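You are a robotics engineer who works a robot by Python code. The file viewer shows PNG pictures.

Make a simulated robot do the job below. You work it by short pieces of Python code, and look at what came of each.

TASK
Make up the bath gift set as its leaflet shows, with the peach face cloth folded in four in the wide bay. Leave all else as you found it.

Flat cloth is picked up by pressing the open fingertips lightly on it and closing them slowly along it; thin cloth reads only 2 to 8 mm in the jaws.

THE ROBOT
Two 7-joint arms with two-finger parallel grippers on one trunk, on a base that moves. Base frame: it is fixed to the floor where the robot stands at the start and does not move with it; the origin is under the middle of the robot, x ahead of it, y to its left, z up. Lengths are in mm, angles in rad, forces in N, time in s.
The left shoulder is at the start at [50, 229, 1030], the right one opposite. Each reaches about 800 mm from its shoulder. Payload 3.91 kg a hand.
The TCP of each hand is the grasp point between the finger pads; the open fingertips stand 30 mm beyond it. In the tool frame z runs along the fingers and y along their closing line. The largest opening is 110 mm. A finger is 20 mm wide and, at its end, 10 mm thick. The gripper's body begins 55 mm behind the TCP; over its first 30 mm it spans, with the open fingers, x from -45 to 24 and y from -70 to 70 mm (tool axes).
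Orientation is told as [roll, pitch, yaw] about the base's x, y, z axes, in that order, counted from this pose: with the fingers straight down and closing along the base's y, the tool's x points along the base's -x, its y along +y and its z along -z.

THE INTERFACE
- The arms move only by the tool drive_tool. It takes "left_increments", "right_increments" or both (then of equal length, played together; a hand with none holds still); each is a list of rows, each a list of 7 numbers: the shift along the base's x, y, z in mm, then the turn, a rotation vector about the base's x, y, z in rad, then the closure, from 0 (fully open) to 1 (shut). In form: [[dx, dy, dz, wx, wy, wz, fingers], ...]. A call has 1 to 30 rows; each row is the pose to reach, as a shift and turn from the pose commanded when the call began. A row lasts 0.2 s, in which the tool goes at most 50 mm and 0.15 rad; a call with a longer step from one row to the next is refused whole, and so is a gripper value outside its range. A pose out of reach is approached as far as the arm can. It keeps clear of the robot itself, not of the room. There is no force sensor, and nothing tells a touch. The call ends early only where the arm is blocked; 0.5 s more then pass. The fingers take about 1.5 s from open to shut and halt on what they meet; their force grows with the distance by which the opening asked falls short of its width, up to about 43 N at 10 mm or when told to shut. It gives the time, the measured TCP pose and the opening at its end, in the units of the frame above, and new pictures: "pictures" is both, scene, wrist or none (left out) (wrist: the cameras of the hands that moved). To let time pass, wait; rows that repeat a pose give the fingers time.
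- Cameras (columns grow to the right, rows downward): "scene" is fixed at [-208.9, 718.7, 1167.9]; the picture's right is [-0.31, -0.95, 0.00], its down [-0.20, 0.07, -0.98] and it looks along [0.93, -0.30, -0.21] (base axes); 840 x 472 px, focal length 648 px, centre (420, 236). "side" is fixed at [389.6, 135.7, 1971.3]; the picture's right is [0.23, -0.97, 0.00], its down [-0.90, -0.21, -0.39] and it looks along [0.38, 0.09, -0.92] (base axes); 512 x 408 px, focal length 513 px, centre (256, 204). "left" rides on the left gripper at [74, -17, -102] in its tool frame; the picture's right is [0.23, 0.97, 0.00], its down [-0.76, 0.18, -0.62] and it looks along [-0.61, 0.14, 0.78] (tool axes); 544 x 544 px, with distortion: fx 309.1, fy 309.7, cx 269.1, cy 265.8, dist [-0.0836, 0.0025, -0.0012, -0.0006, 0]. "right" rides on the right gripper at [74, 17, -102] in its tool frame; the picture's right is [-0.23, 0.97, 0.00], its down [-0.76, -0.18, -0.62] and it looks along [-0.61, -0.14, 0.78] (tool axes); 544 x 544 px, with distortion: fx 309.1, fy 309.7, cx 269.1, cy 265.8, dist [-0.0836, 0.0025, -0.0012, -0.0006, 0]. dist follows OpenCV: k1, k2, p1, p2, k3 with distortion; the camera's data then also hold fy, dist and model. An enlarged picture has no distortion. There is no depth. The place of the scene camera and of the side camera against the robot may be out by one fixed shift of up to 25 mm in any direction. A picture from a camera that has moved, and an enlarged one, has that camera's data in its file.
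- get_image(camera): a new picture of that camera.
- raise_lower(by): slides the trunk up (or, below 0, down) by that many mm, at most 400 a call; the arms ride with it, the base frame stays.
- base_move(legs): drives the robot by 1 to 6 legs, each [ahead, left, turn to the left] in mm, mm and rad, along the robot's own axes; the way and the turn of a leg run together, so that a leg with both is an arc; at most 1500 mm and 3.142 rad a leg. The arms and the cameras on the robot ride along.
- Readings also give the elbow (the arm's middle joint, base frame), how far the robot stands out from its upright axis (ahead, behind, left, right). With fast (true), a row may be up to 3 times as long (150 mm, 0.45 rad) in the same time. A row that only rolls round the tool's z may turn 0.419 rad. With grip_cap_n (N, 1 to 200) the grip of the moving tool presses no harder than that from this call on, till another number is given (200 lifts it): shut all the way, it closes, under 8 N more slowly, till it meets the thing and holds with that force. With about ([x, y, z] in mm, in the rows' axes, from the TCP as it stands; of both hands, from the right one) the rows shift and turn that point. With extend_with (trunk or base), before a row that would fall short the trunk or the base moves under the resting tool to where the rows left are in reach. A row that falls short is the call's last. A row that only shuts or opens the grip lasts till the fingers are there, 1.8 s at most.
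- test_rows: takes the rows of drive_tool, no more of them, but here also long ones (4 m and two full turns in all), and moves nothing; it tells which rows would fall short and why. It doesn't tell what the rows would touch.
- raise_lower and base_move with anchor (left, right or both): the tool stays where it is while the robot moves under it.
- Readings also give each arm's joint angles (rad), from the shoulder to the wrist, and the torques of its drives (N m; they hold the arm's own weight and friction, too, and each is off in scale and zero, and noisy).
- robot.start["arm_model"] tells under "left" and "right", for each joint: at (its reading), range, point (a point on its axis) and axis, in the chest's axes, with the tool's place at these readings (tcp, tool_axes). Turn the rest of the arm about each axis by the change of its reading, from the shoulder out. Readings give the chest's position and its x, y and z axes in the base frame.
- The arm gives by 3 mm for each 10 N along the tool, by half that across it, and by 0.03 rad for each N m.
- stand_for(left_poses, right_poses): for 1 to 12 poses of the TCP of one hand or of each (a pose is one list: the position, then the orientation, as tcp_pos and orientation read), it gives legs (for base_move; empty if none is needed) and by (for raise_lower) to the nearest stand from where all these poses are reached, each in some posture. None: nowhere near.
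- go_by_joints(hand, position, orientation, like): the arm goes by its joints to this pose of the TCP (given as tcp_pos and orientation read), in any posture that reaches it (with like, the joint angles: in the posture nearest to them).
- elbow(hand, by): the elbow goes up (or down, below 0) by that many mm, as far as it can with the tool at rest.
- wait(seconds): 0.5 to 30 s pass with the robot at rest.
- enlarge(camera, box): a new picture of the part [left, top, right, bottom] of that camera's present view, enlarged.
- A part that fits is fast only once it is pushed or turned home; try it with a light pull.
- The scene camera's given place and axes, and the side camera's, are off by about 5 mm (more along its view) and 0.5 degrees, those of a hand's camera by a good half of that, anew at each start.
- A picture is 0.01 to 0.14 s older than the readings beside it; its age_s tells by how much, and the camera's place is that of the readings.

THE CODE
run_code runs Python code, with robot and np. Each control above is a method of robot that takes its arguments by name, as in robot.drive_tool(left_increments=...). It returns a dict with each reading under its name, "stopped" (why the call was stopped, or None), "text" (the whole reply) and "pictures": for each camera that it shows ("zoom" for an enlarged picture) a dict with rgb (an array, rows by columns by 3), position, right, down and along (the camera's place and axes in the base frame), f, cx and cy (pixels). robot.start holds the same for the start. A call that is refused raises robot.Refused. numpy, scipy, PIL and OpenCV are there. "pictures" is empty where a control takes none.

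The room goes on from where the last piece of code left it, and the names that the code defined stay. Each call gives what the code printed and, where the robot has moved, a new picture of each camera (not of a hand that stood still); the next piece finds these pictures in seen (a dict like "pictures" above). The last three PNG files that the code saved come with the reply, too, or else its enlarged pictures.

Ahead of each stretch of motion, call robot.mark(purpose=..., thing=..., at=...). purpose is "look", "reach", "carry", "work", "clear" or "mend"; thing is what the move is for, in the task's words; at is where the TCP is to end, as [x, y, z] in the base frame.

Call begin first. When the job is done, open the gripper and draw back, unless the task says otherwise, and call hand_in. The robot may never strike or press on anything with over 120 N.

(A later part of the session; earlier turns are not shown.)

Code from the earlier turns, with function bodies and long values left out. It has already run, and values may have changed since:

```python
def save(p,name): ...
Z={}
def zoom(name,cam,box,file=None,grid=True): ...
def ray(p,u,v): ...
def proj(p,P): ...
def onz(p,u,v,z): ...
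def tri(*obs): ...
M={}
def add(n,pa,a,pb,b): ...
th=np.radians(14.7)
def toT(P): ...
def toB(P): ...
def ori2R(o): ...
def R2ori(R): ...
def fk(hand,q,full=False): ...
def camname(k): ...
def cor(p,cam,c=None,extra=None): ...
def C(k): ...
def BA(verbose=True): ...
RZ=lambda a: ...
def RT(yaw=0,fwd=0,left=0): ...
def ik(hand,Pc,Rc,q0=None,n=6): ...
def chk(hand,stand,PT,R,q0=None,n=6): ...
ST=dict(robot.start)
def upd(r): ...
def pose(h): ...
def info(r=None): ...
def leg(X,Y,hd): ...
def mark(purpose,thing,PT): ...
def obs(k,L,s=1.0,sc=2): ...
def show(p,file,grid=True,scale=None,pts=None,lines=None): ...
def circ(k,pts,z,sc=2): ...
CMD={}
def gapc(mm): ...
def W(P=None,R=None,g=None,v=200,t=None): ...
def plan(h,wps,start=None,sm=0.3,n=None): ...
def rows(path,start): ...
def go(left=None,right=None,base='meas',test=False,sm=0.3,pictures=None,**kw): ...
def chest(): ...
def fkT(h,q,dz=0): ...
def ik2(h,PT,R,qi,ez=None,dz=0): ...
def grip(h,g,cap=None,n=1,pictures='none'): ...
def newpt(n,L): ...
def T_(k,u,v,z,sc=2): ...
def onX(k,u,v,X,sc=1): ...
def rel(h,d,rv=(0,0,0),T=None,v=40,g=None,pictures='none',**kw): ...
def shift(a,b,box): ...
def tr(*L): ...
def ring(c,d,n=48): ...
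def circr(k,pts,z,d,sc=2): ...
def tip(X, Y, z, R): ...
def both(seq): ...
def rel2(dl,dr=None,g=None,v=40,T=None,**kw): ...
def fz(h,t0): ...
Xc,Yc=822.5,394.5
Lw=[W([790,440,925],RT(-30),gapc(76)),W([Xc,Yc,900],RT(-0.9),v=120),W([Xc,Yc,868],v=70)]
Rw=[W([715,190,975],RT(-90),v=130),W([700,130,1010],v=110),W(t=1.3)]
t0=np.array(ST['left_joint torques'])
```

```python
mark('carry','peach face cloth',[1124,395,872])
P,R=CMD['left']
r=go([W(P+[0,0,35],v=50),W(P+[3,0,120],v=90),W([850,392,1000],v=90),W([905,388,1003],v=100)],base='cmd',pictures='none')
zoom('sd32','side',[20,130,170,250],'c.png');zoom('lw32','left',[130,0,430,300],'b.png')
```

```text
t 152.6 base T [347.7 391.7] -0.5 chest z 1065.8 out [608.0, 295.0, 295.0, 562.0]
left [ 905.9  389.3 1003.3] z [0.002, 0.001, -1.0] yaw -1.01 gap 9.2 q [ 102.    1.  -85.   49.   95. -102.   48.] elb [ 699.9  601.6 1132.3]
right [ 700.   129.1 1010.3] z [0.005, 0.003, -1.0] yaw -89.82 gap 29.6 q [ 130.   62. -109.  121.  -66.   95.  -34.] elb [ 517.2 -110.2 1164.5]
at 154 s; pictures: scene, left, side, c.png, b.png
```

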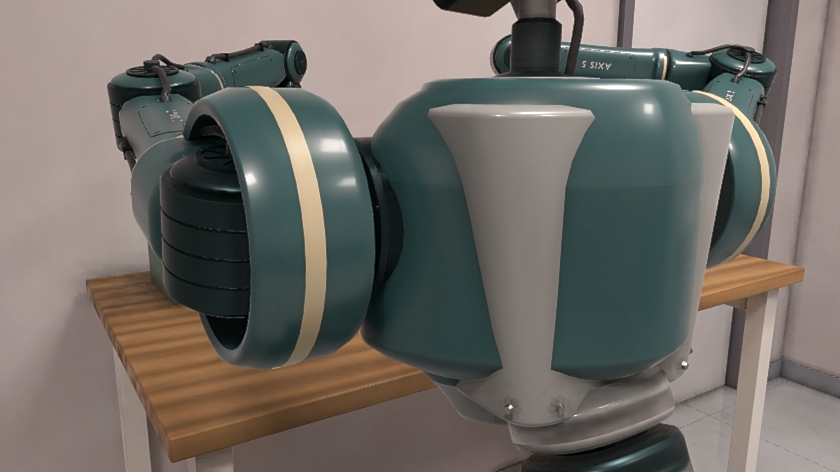

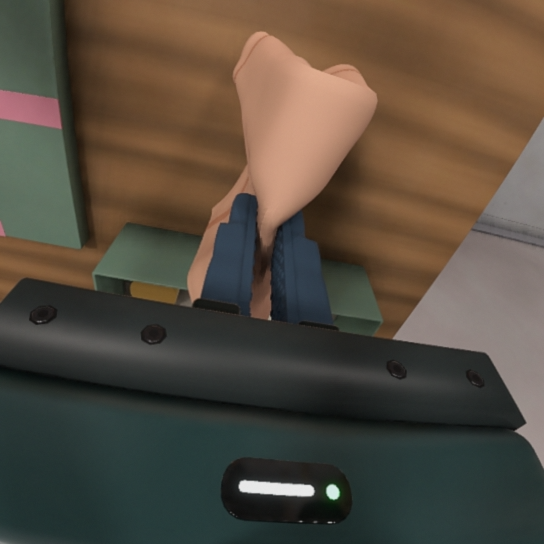

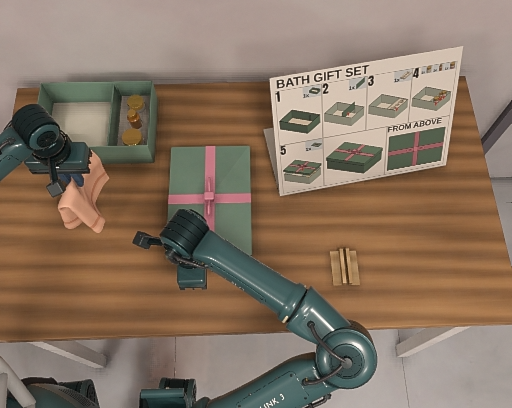

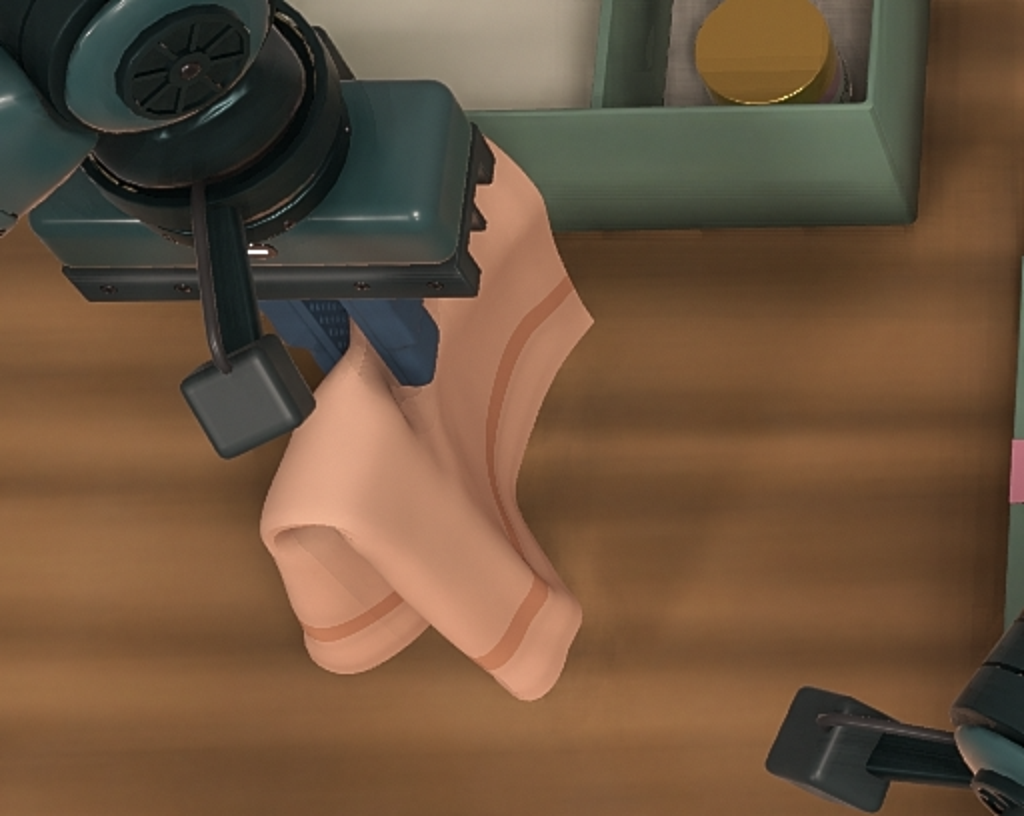

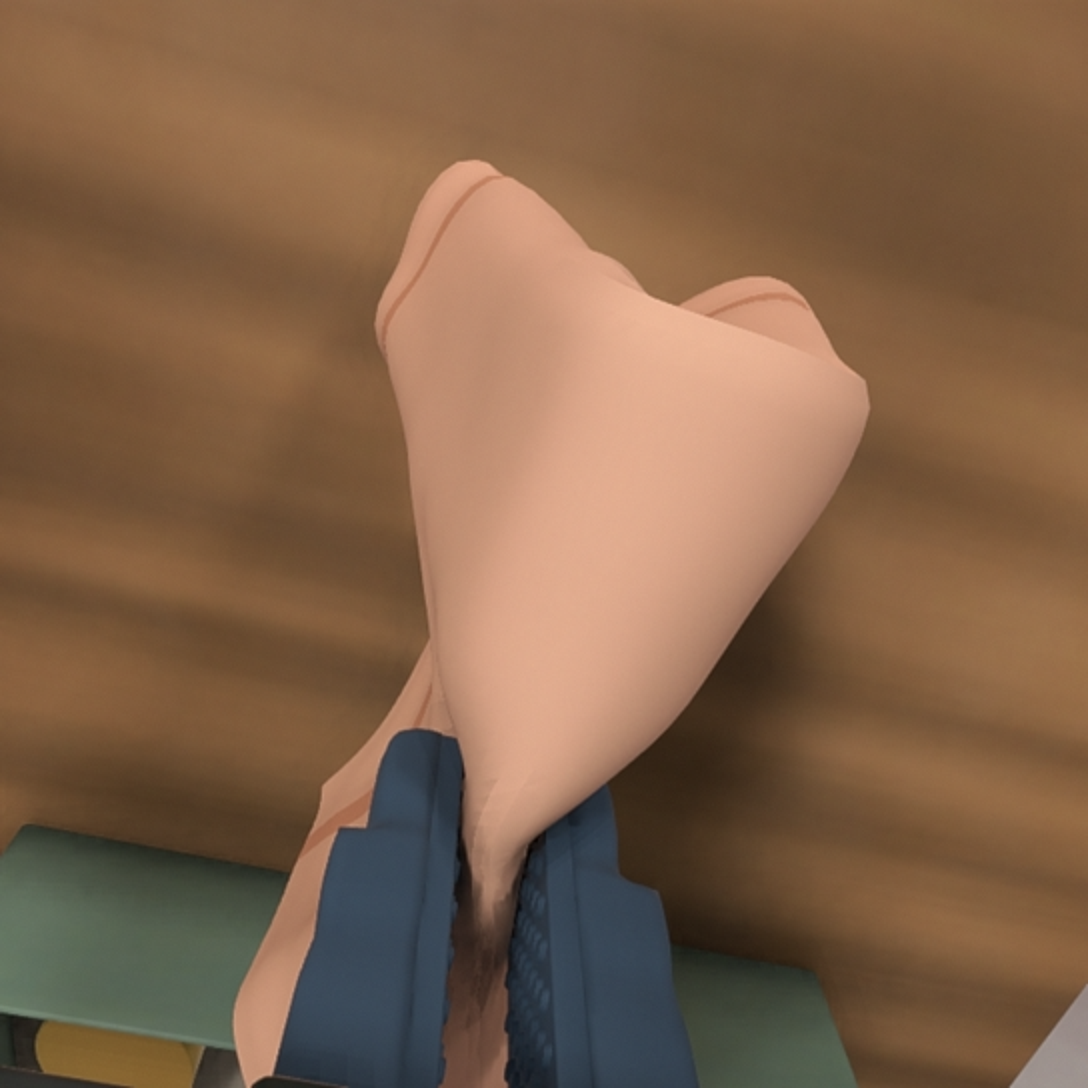

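```python
def legs(stands):
    sv=ST['robot x, y, heading'];L=[]
    for X,Y,hd in stands:
        L.append(leg(X,Y,hd)); ST['robot x, y, heading']=[*toB([X,Y,0])[:2],th+np.radians(hd)]
    ST['robot x, y, heading']=sv; return L
mark('carry','peach face cloth',[1124,395,872])
L=legs([(362,305,-40),(394,268,-58.6)]);print(L)
r=upd(robot.base_move(legs=L,anchor='left'));info(r);CMD.clear()
zoom('sc33','scene',[135,130,435,330],'a.png')
```

```text
[[44.348270648483464, -77.89069292354628, -0.6885683007545653], [49.13358385061002, 0.13324212051475032, -0.32463124087094536]]
t 163.1 base T [392. 263.] -58.9 chest z 1065.3 out [413.0, 295.0, 560.0, 562.0]
left [ 905.4  388.6 1003.8] z [0.005, 0.001, -1.0] yaw -1.18 gap 9.2 q [  95.  124.  -65.  124.  105. -115.   60.] elb [ 760.9  614.7 1061.4]
right [ 356.1 -172.8 1011.6] z [0.005, -0.002, -1.0] yaw -148.37 gap 29.6 q [ 130.   63. -109.  121.  -66.   95.  -34.] elb [  59.  -141.7 1163.8]
at 164 s; pictures: scene, right, side, a.png
```

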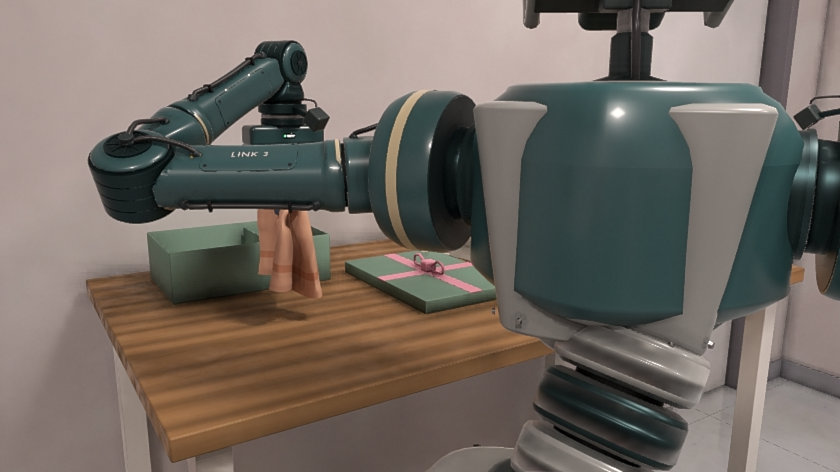

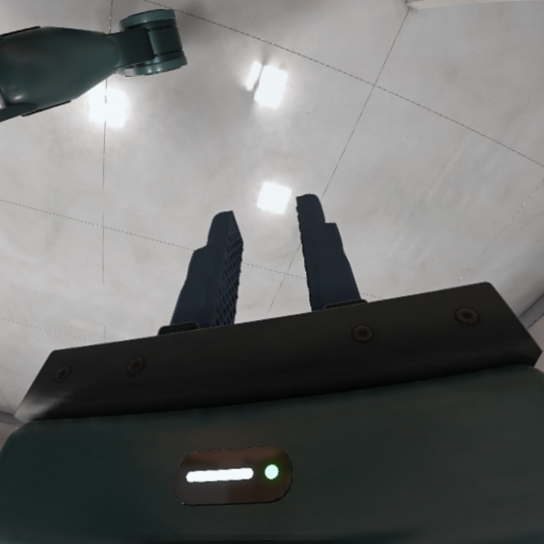

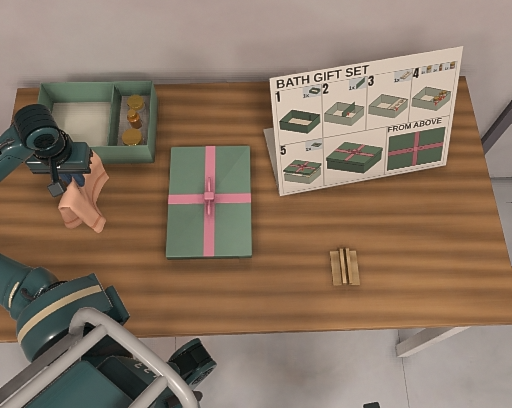

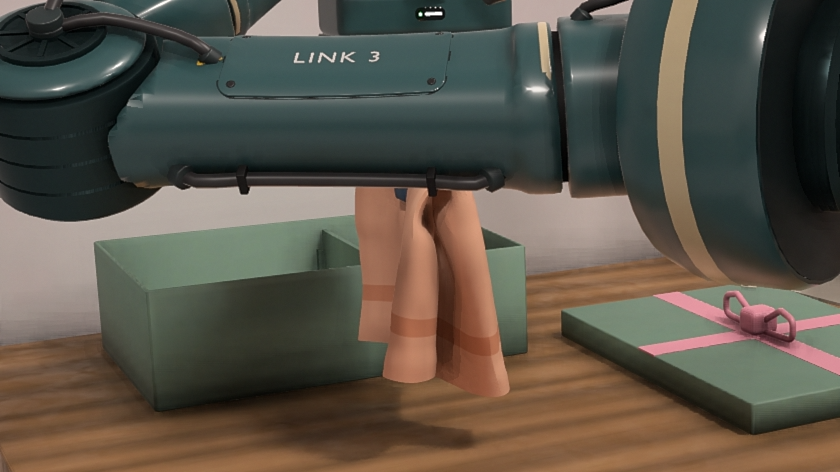

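```python
print('front right',tr(('sc33',490,395,1),('sd32',530,700,2)),'front left',tr(('sc33',410,382,1),('sd32',345,672,2)))
print('far right corner',T_('sd32',594,322,865),'far top',T_('sd32',486,137,985))
def cw(X,Y,z,a,v=100,g=None,t=None,f=0): 
    R=RT(-0.5,f,a); return W(tip(X,Y,z,R),R,g,v=v,t=t)
XB=1122
pathA=[cw(925,520,975,12,150),cw(975,590,975,18,150),cw(XB,600,975,22,150)]
pathB=[cw(XB,540,968,25,80),cw(XB,485,940,30,70),cw(XB,447,902,32,60),cw(XB,420,872,28,60),cw(XB,398,845,17,50)]
r=go(pathA+pathB,test=True)
```

```text
front right (array([837. , 374. , 857.5]), [2.4, 2.4]) front left (array([840.1, 427.3, 875.3]), [0.7, 0.7])
far right corner [971.6 360.1 865. ] far top [977.3 362.8 985. ]
33 rows; every row is in reach
at 164 s; pictures: scene, side
```

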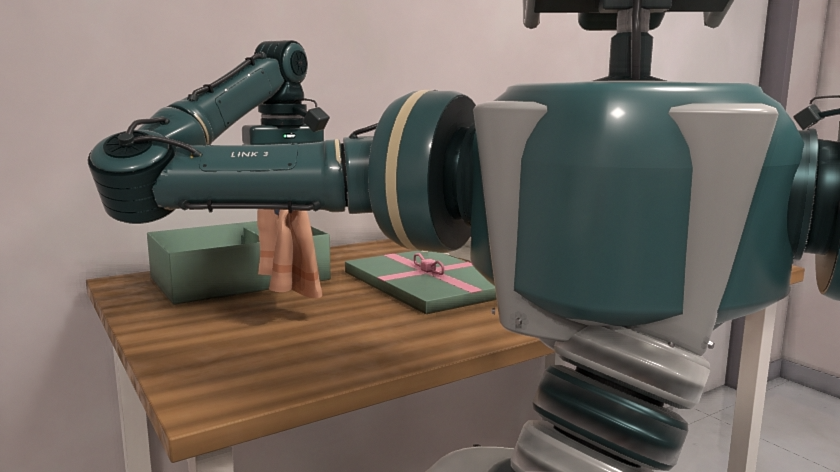

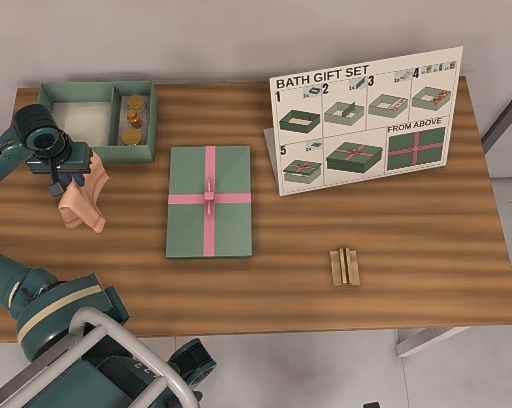

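```python
XB=1123
pathA=[cw(925,540,975,14,150),cw(980,597,975,19,150),cw(XB-25,603,975,22,150),cw(XB,585,974,23,90),cw(XB,540,968,25,80),cw(XB,485,940,30,70)]
r=go(pathA,test=True)
if 'every row' in r['text']: r=go(pathA,pictures='none')
zoom('sc34','scene',[110,150,360,315],'a.png');zoom('sd34','side',[0,60,150,180],'b.png')
```

```text
23 rows; every row is in reach
t 168.8 base T [391.9 263.2] -58.9 chest z 1067.1 out [413.0, 295.0, 764.0, 562.0]
left [1123.8  469.9  965.9] z [-0.002, 0.499, -0.866] yaw -0.28 gap 9.2 q [  46.  102.  -46.   73.   72. -109.   28.] elb [ 863.5  521.5 1110.9]
right [ 356.4 -172.8 1011.6] z [0.005, -0.002, -1.0] yaw -148.26 gap 29.6 q [ 130.   63. -109.  121.  -66.   95.  -34.] elb [  58.9 -144.  1163.5]
at 170 s; pictures: scene, left, side, a.png, b.png
```

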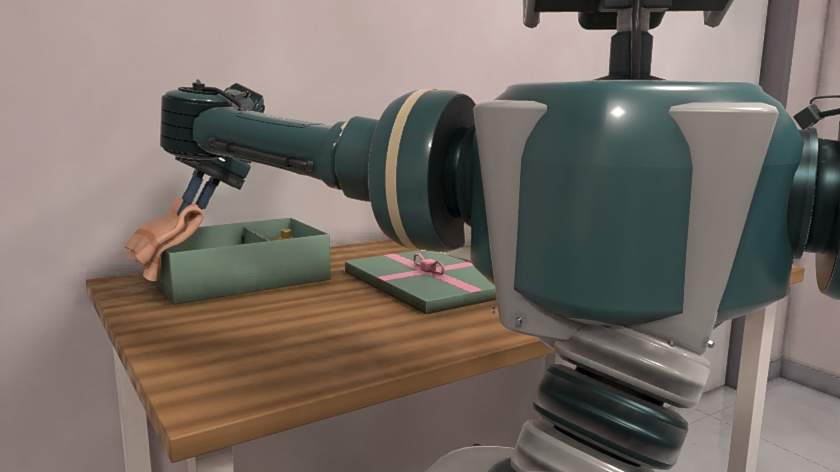

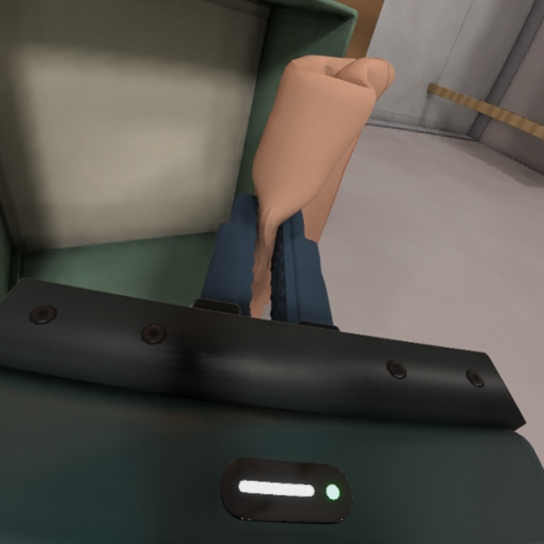

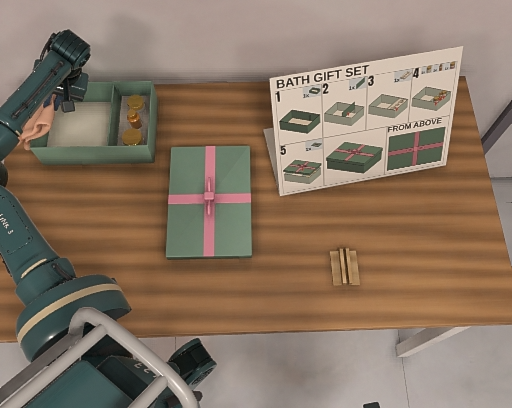

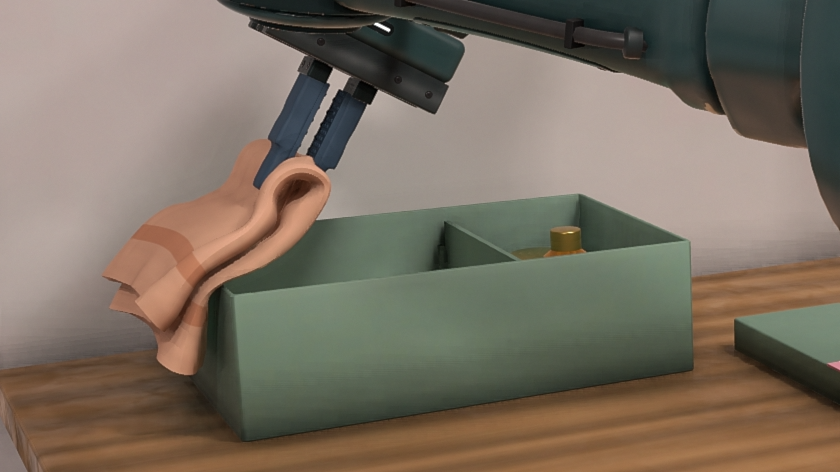

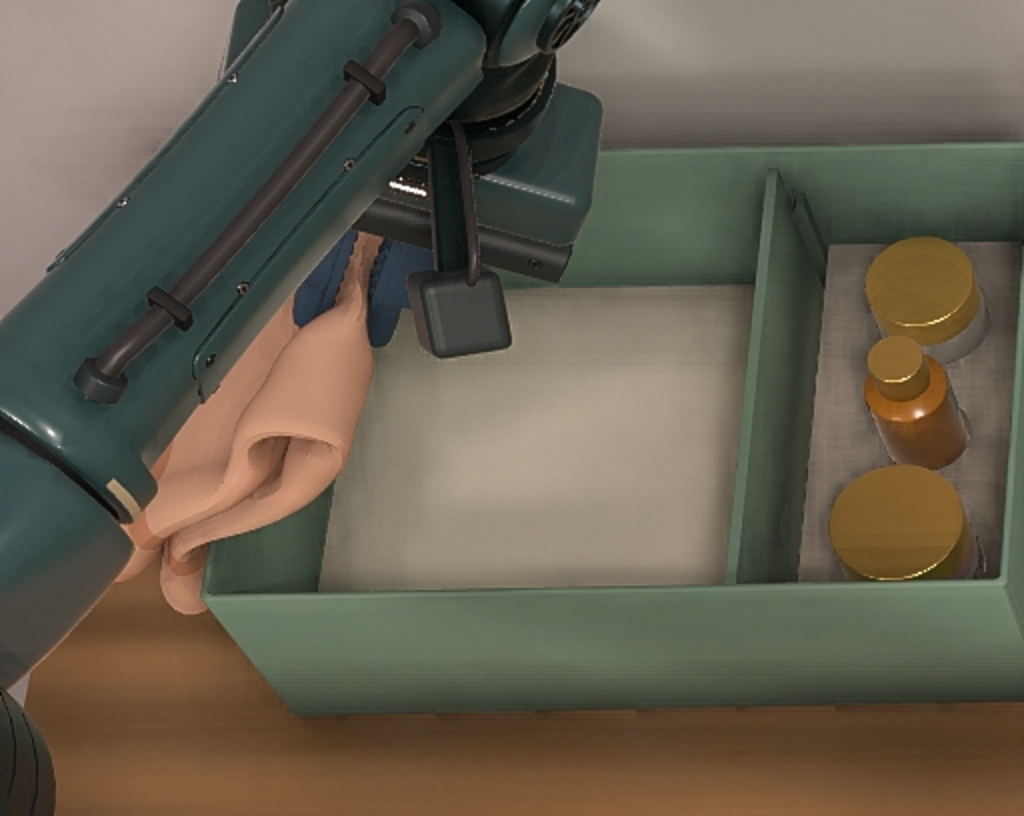

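```python
pathB=[cw(XB,452,905,31,60),cw(XB,428,880,28,50),cw(XB,414,862,22,40)]
r=go(pathB,base='cmd',pictures='none')
zoom('sc35','scene',[110,150,360,315],'a.png');zoom('sd35','side',[0,60,150,180],'b.png')
```

```text
t 172.2 base T [392. 263.] -58.9 chest z 1067.1 out [413.0, 295.0, 735.0, 562.0]
left [1124.4  401.3  889.4] z [0.0, 0.377, -0.926] yaw -0.23 gap 8.9 q [  44.   96.  -50.   74.   78. -100.   38.] elb [ 876.5  503.4 1084.2]
right [ 356.3 -172.8 1011.6] z [0.005, -0.002, -1.0] yaw -148.37 gap 29.6 q [ 130.   63. -109.  121.  -66.   95.  -34.] elb [  58.1 -140.7 1165. ]
at 172 s; pictures: scene, left, side, a.png, b.png
```

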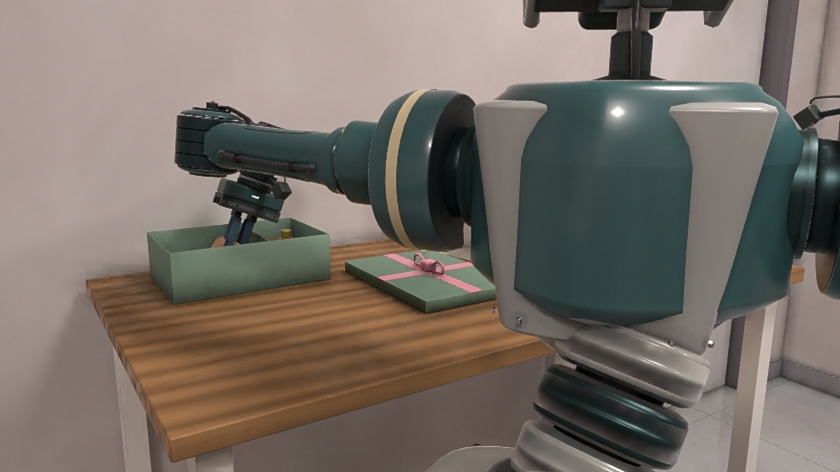

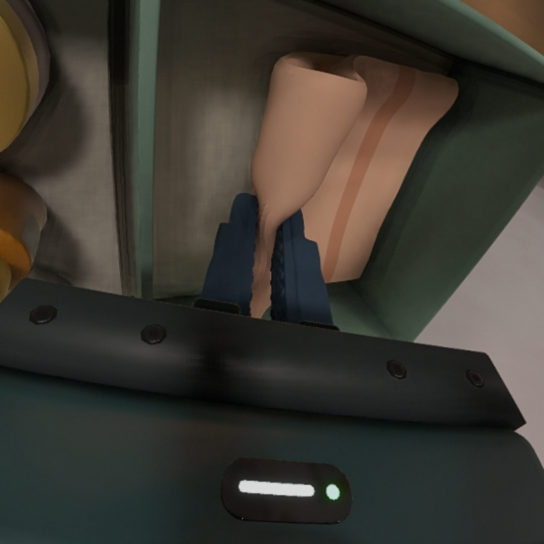

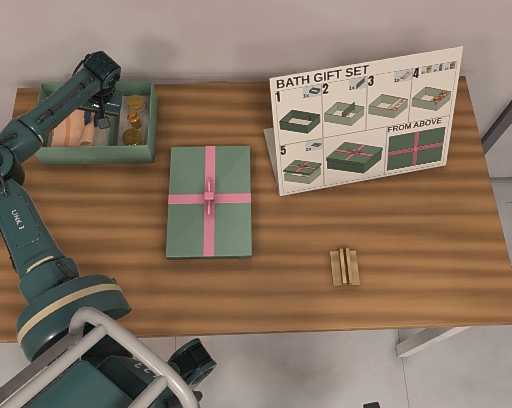

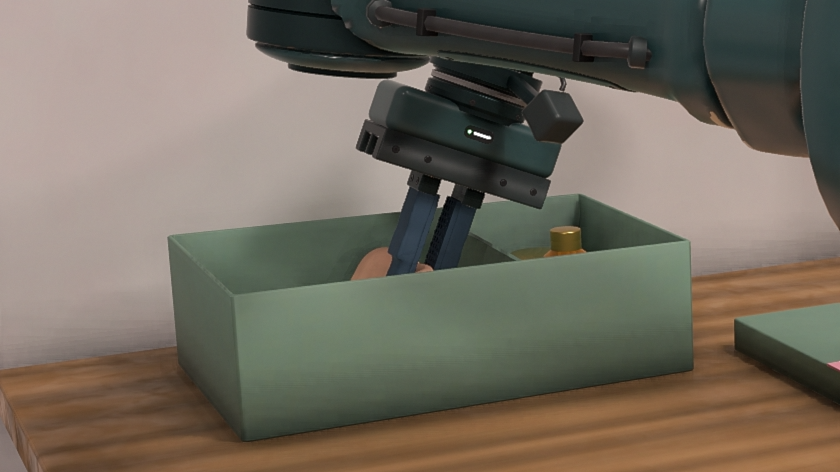

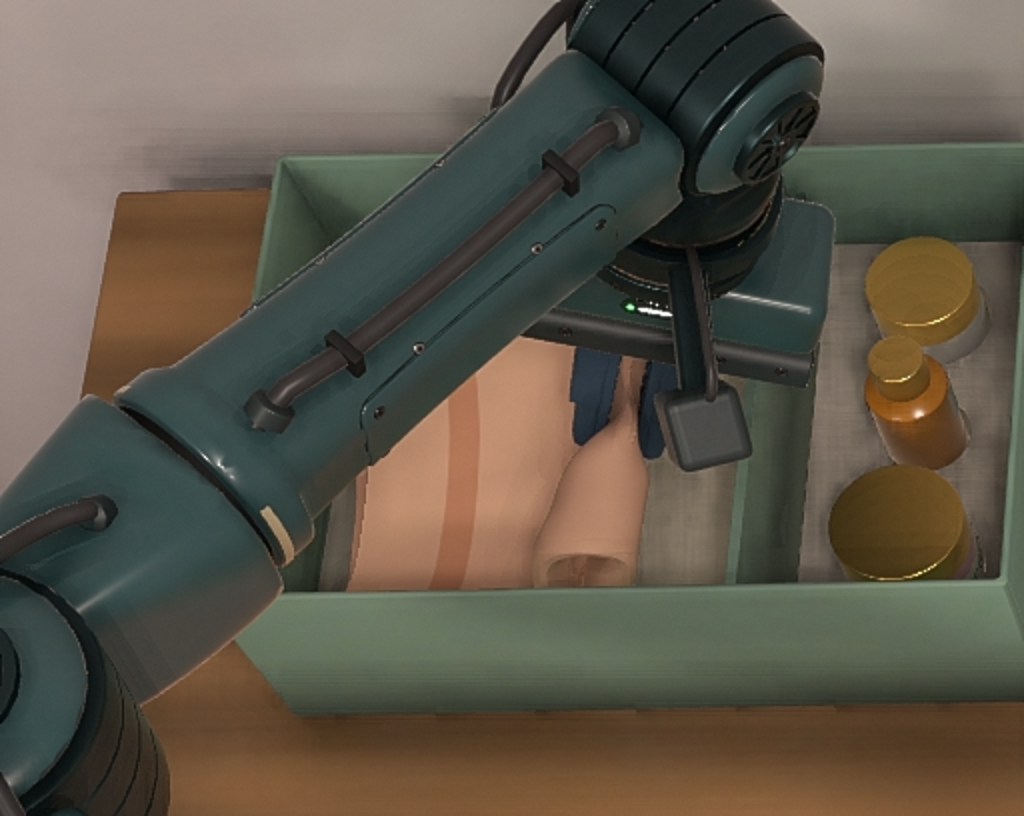

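```python
zoom('lw35','left',[220,20,500,300])
p=dict(C('lw35')); p['rgb']=np.clip(255*(p['rgb']/255.)**0.7,0,255); show(p,'a.png')
pl=cor(seen['left'],'left')
X,e=tri((pl,318,66),(C('sd35'),587/2,568/2));print('tube mouth',toT(X),e)
for q in [(457,83),(410,170),(360,279)]: print(toT(onz(pl,*q,838)))
print(T_('sd35',350,585,835),T_('sd35',362,480,835))
print('far tube',onX('sc35',378,247,1195),onX('sc35',352,278,1195))
```

```text
tube mouth [1059.3  413.6  872.7] [1.6, 1.6]
[1049.5  524.6  838. ]
[1104.2  521.4  838. ]
[1202.2  529.1  838. ]
[1078.1  514.6  835. ] [1122.8  515.8  835. ]
far tube [1195.   408.5  886.8] [1195.   426.6  868.1]
at 172 s; pictures: a.png
```

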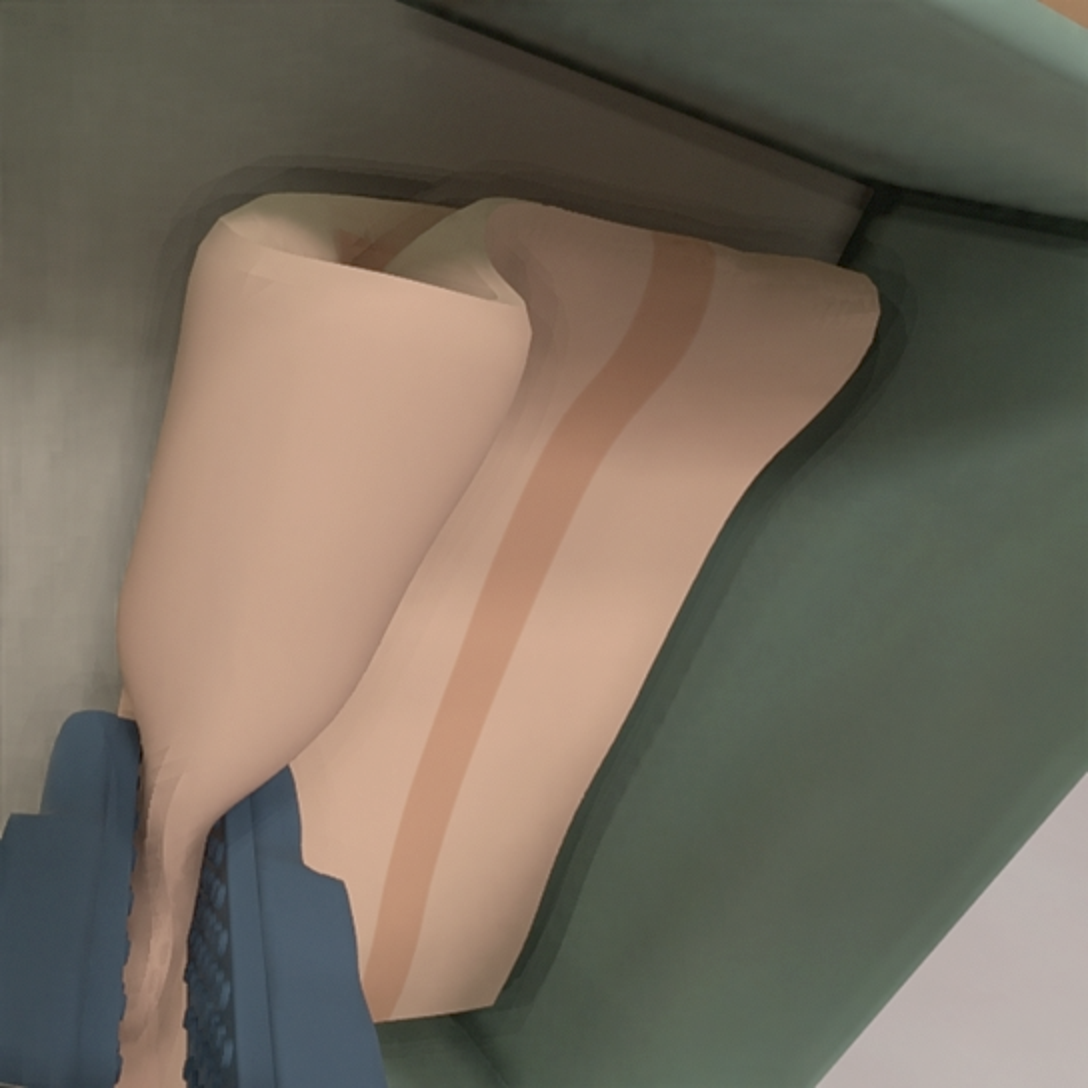

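```python
pathC=[cw(XB+1,403,854,18,30),cw(XB+1,401,846,15,25)]
r=go(pathC,base='cmd',pictures='none')
zoom('sc36','scene',[170,180,345,280],'a.png');zoom('sd36','side',[20,70,150,174],'b.png')
```

```text
t 173.6 base T [392. 263.] -58.9 chest z 1067.1 out [413.0, 295.0, 735.0, 562.0]
left [1123.6  391.9  874.2] z [0.001, 0.262, -0.965] yaw -0.32 gap 8.9 q [ 44.  98. -53.  74.  86. -92.  37.] elb [ 874.5  504.6 1092.8]
right [ 356.3 -172.8 1011.6] z [0.005, -0.002, -1.0] yaw -148.37 gap 29.6 q [ 130.   63. -109.  121.  -66.   95.  -34.] elb [  58.1 -140.7 1165. ]
at 174 s; pictures: scene, left, side, a.png, b.png
```

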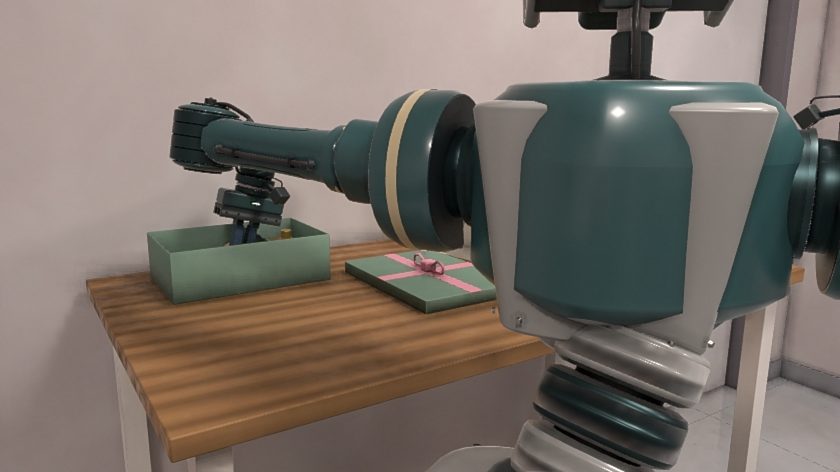

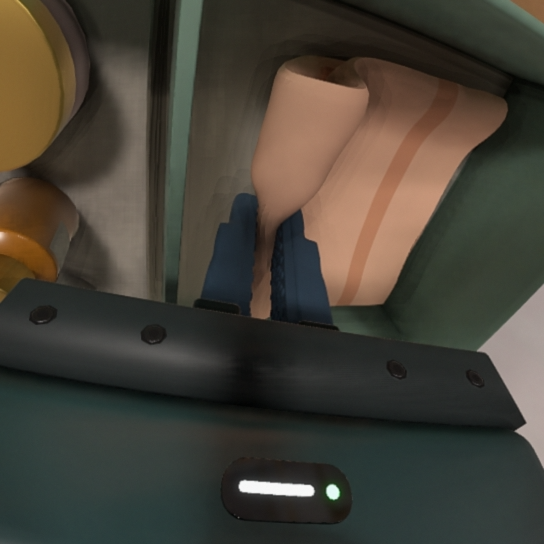

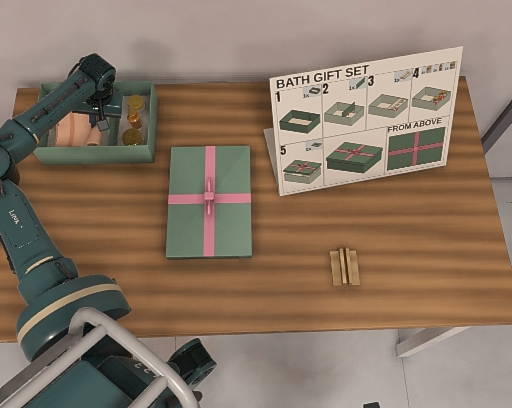

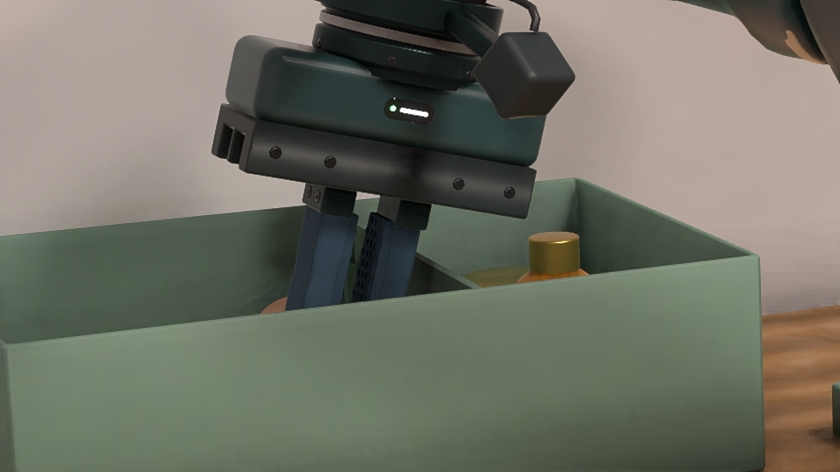

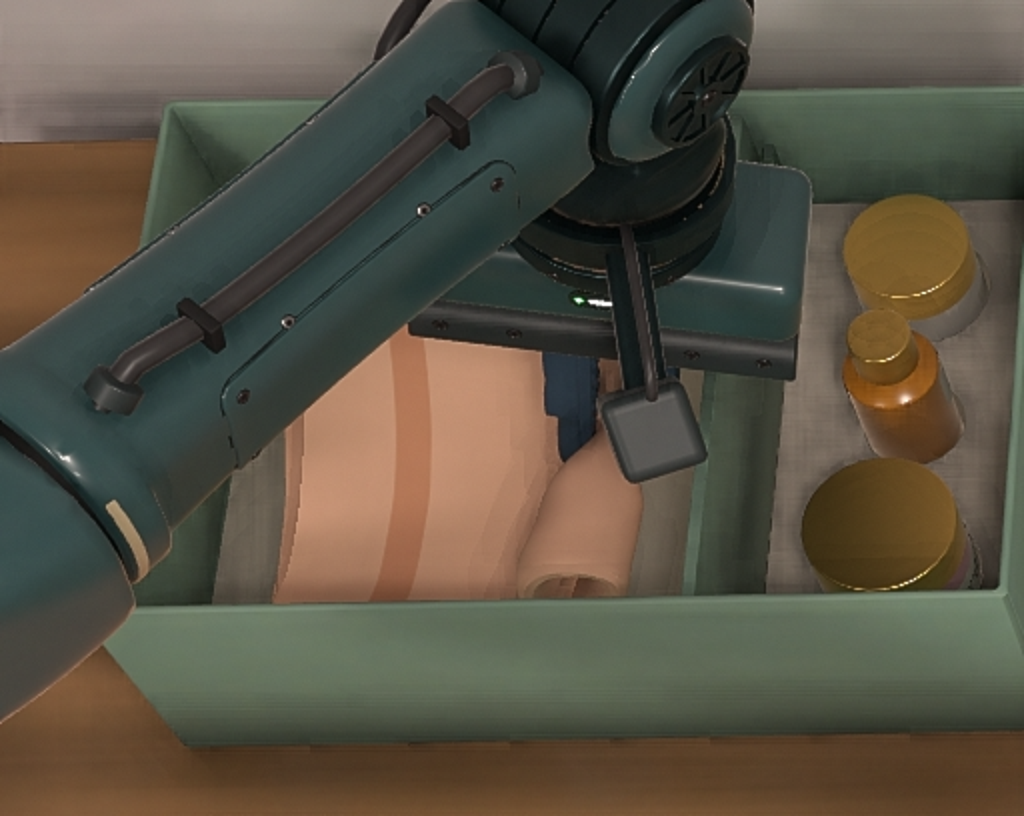

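```python
mark('clear','peach face cloth',[XB,400,975])
pathD=[cw(XB+1,402,848,13,5,gapc(22),t=0.8),cw(XB+1,398,868,10,30,gapc(32)),cw(XB+1,396,895,6,50,gapc(38)),cw(XB-5,400,950,0,100,gapc(44))]
r=go(pathD,base='cmd',pictures='none')
zoom('lw37','left',[170,10,520,360],'a.png');zoom('sd37','side',[20,70,150,174],'b.png')
```

```text
t 177.1 base T [392. 263.] -58.9 chest z 1067.1 out [413.0, 295.0, 740.0, 562.0]
left [1117.4  400.1  977.7] z [0.001, 0.004, -1.0] yaw -0.38 gap 44.2 q [ 51. 105. -45.  72.  97. -99.  30.] elb [ 851.6  530.9 1118.8]
right [ 356.4 -172.8 1011.6] z [0.005, -0.002, -1.0] yaw -148.37 gap 29.6 q [ 130.   63. -109.  121.  -66.   95.  -34.] elb [  60.3 -140.2 1164.2]
at 177 s; pictures: scene, left, side, a.png, b.png
```

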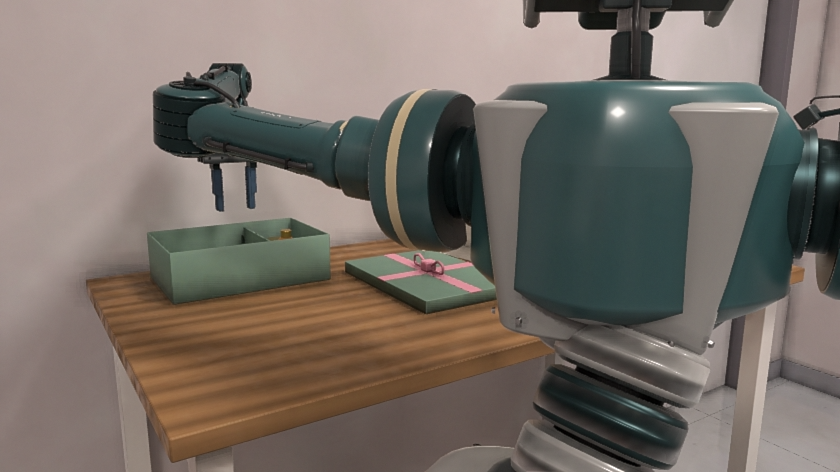

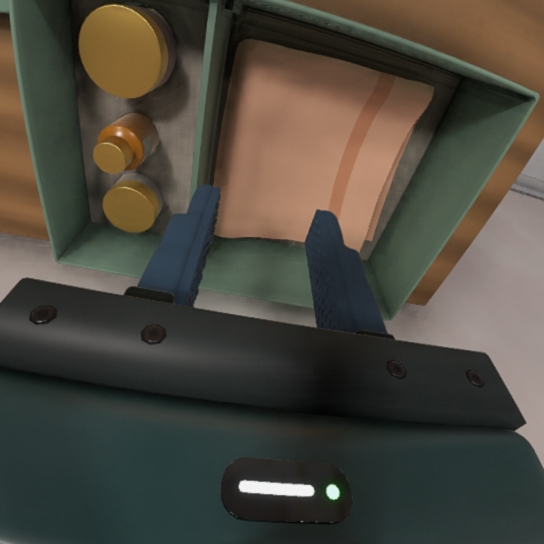

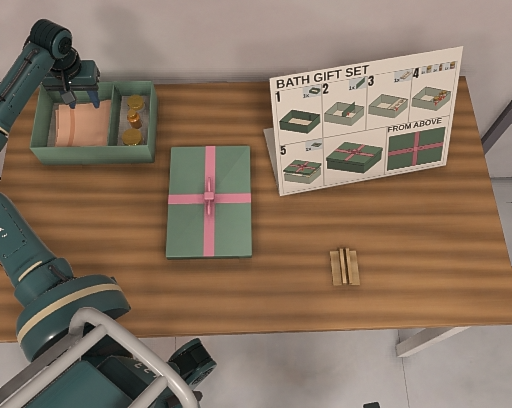

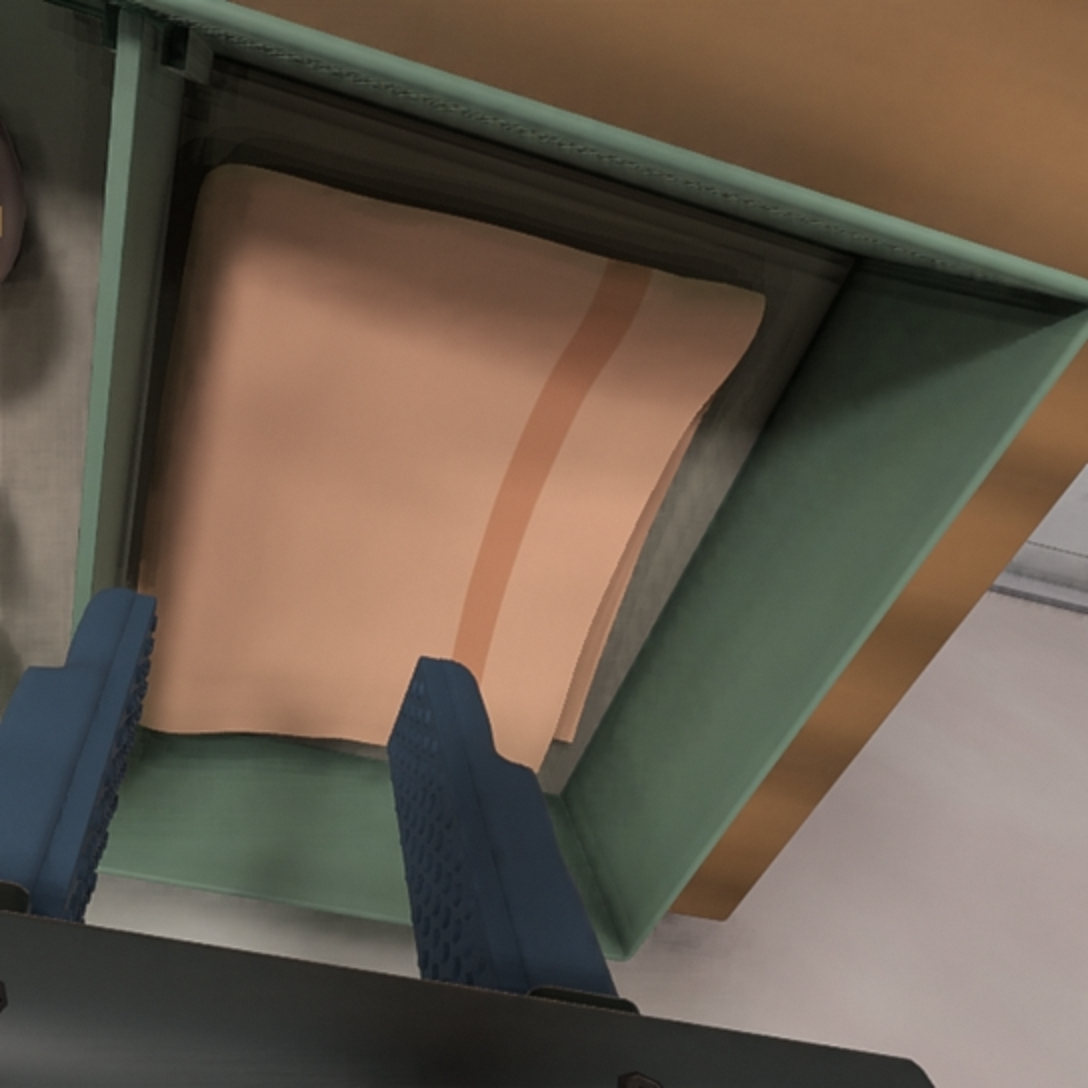

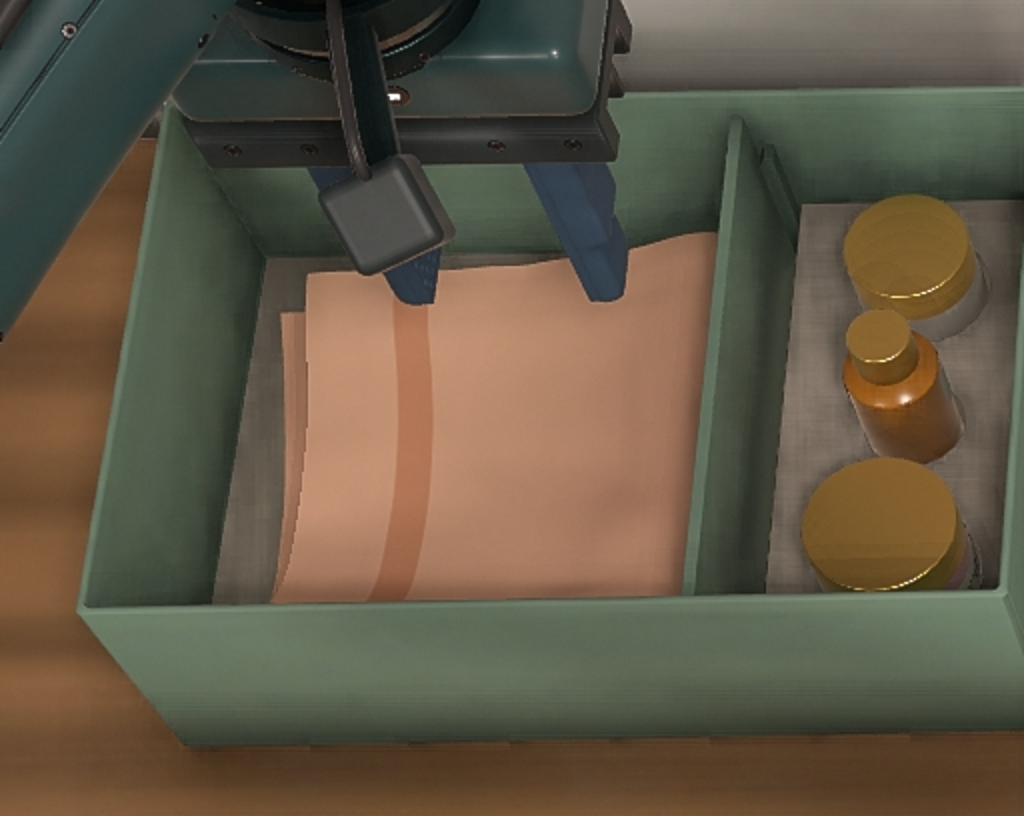

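```python
for n in('knot top','rib front','rib back','rib left','rib right','lid FL','lid FR','lid BR'): print(n,toT(M[n]))
Gk=np.array([919.9,120.4,874.5])
mark('reach','lid',Gk)
wp=[W([1000,235,970],RT(-0.35),gapc(48)),W([925,127,940]),W(Gk+[0,0,35],v=110)]
r=go(wp,test=True)
if 'every row' in r['text']: r=go(wp,pictures='none')
zoom('lw38','left',[170,90,370,290]);show(C('lw38'),'a.png',pts=[M['knot top']])
zoom('sc38','scene',[135,200,345,318],'b.png');zoom('sd38','side',[25,70,165,182],'c.png')
for b in [(20,100,90,170),(590,45,660,100),(740,110,810,170),(120,380,190,440)]: print(shift(Z['sc_box'],Z['sc38'],b))
```

```text
knot top [919.7 120.5 861. ]
rib front [778.3 121.8 841.1]
rib back [1061.9  118.4  841.9]
rib left [921.2 217.5 841.8]
rib right [919.1  23.2 841.4]
lid FL [779.8 218.3 840.8]
lid FR [778.   24.9 840.8]
lid BR [1060.7   22.8  840.9]
12 rows; every row is in reach
t 179.9 base T [392. 263.] -58.9 chest z 1064.7 out [458.0, 295.0, 590.0, 562.0]
left [919.9 119.8 912.7] z [-0.003, -0.002, -1.0] yaw -0.43 gap 48.1 q [  57.   73.  -44.  111.   86. -106.   92.] elb [ 913.1  406.6 1018.3]
right [ 356.4 -172.8 1011.7] z [0.005, -0.002, -1.0] yaw -148.26 gap 29.6 q [ 131.   62. -109.  121.  -66.   95.  -34.] elb [  58.6 -144.8 1164.2]
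[1.340000033378601, 0.18000000715255737]
[9.819999694824219, 4.860000133514404]
[0.6399999856948853, -0.17000000178813934]
[1.5, 1.2100000381469727]
at 180 s; pictures: scene, left, side, a.png, b.png, c.png
```

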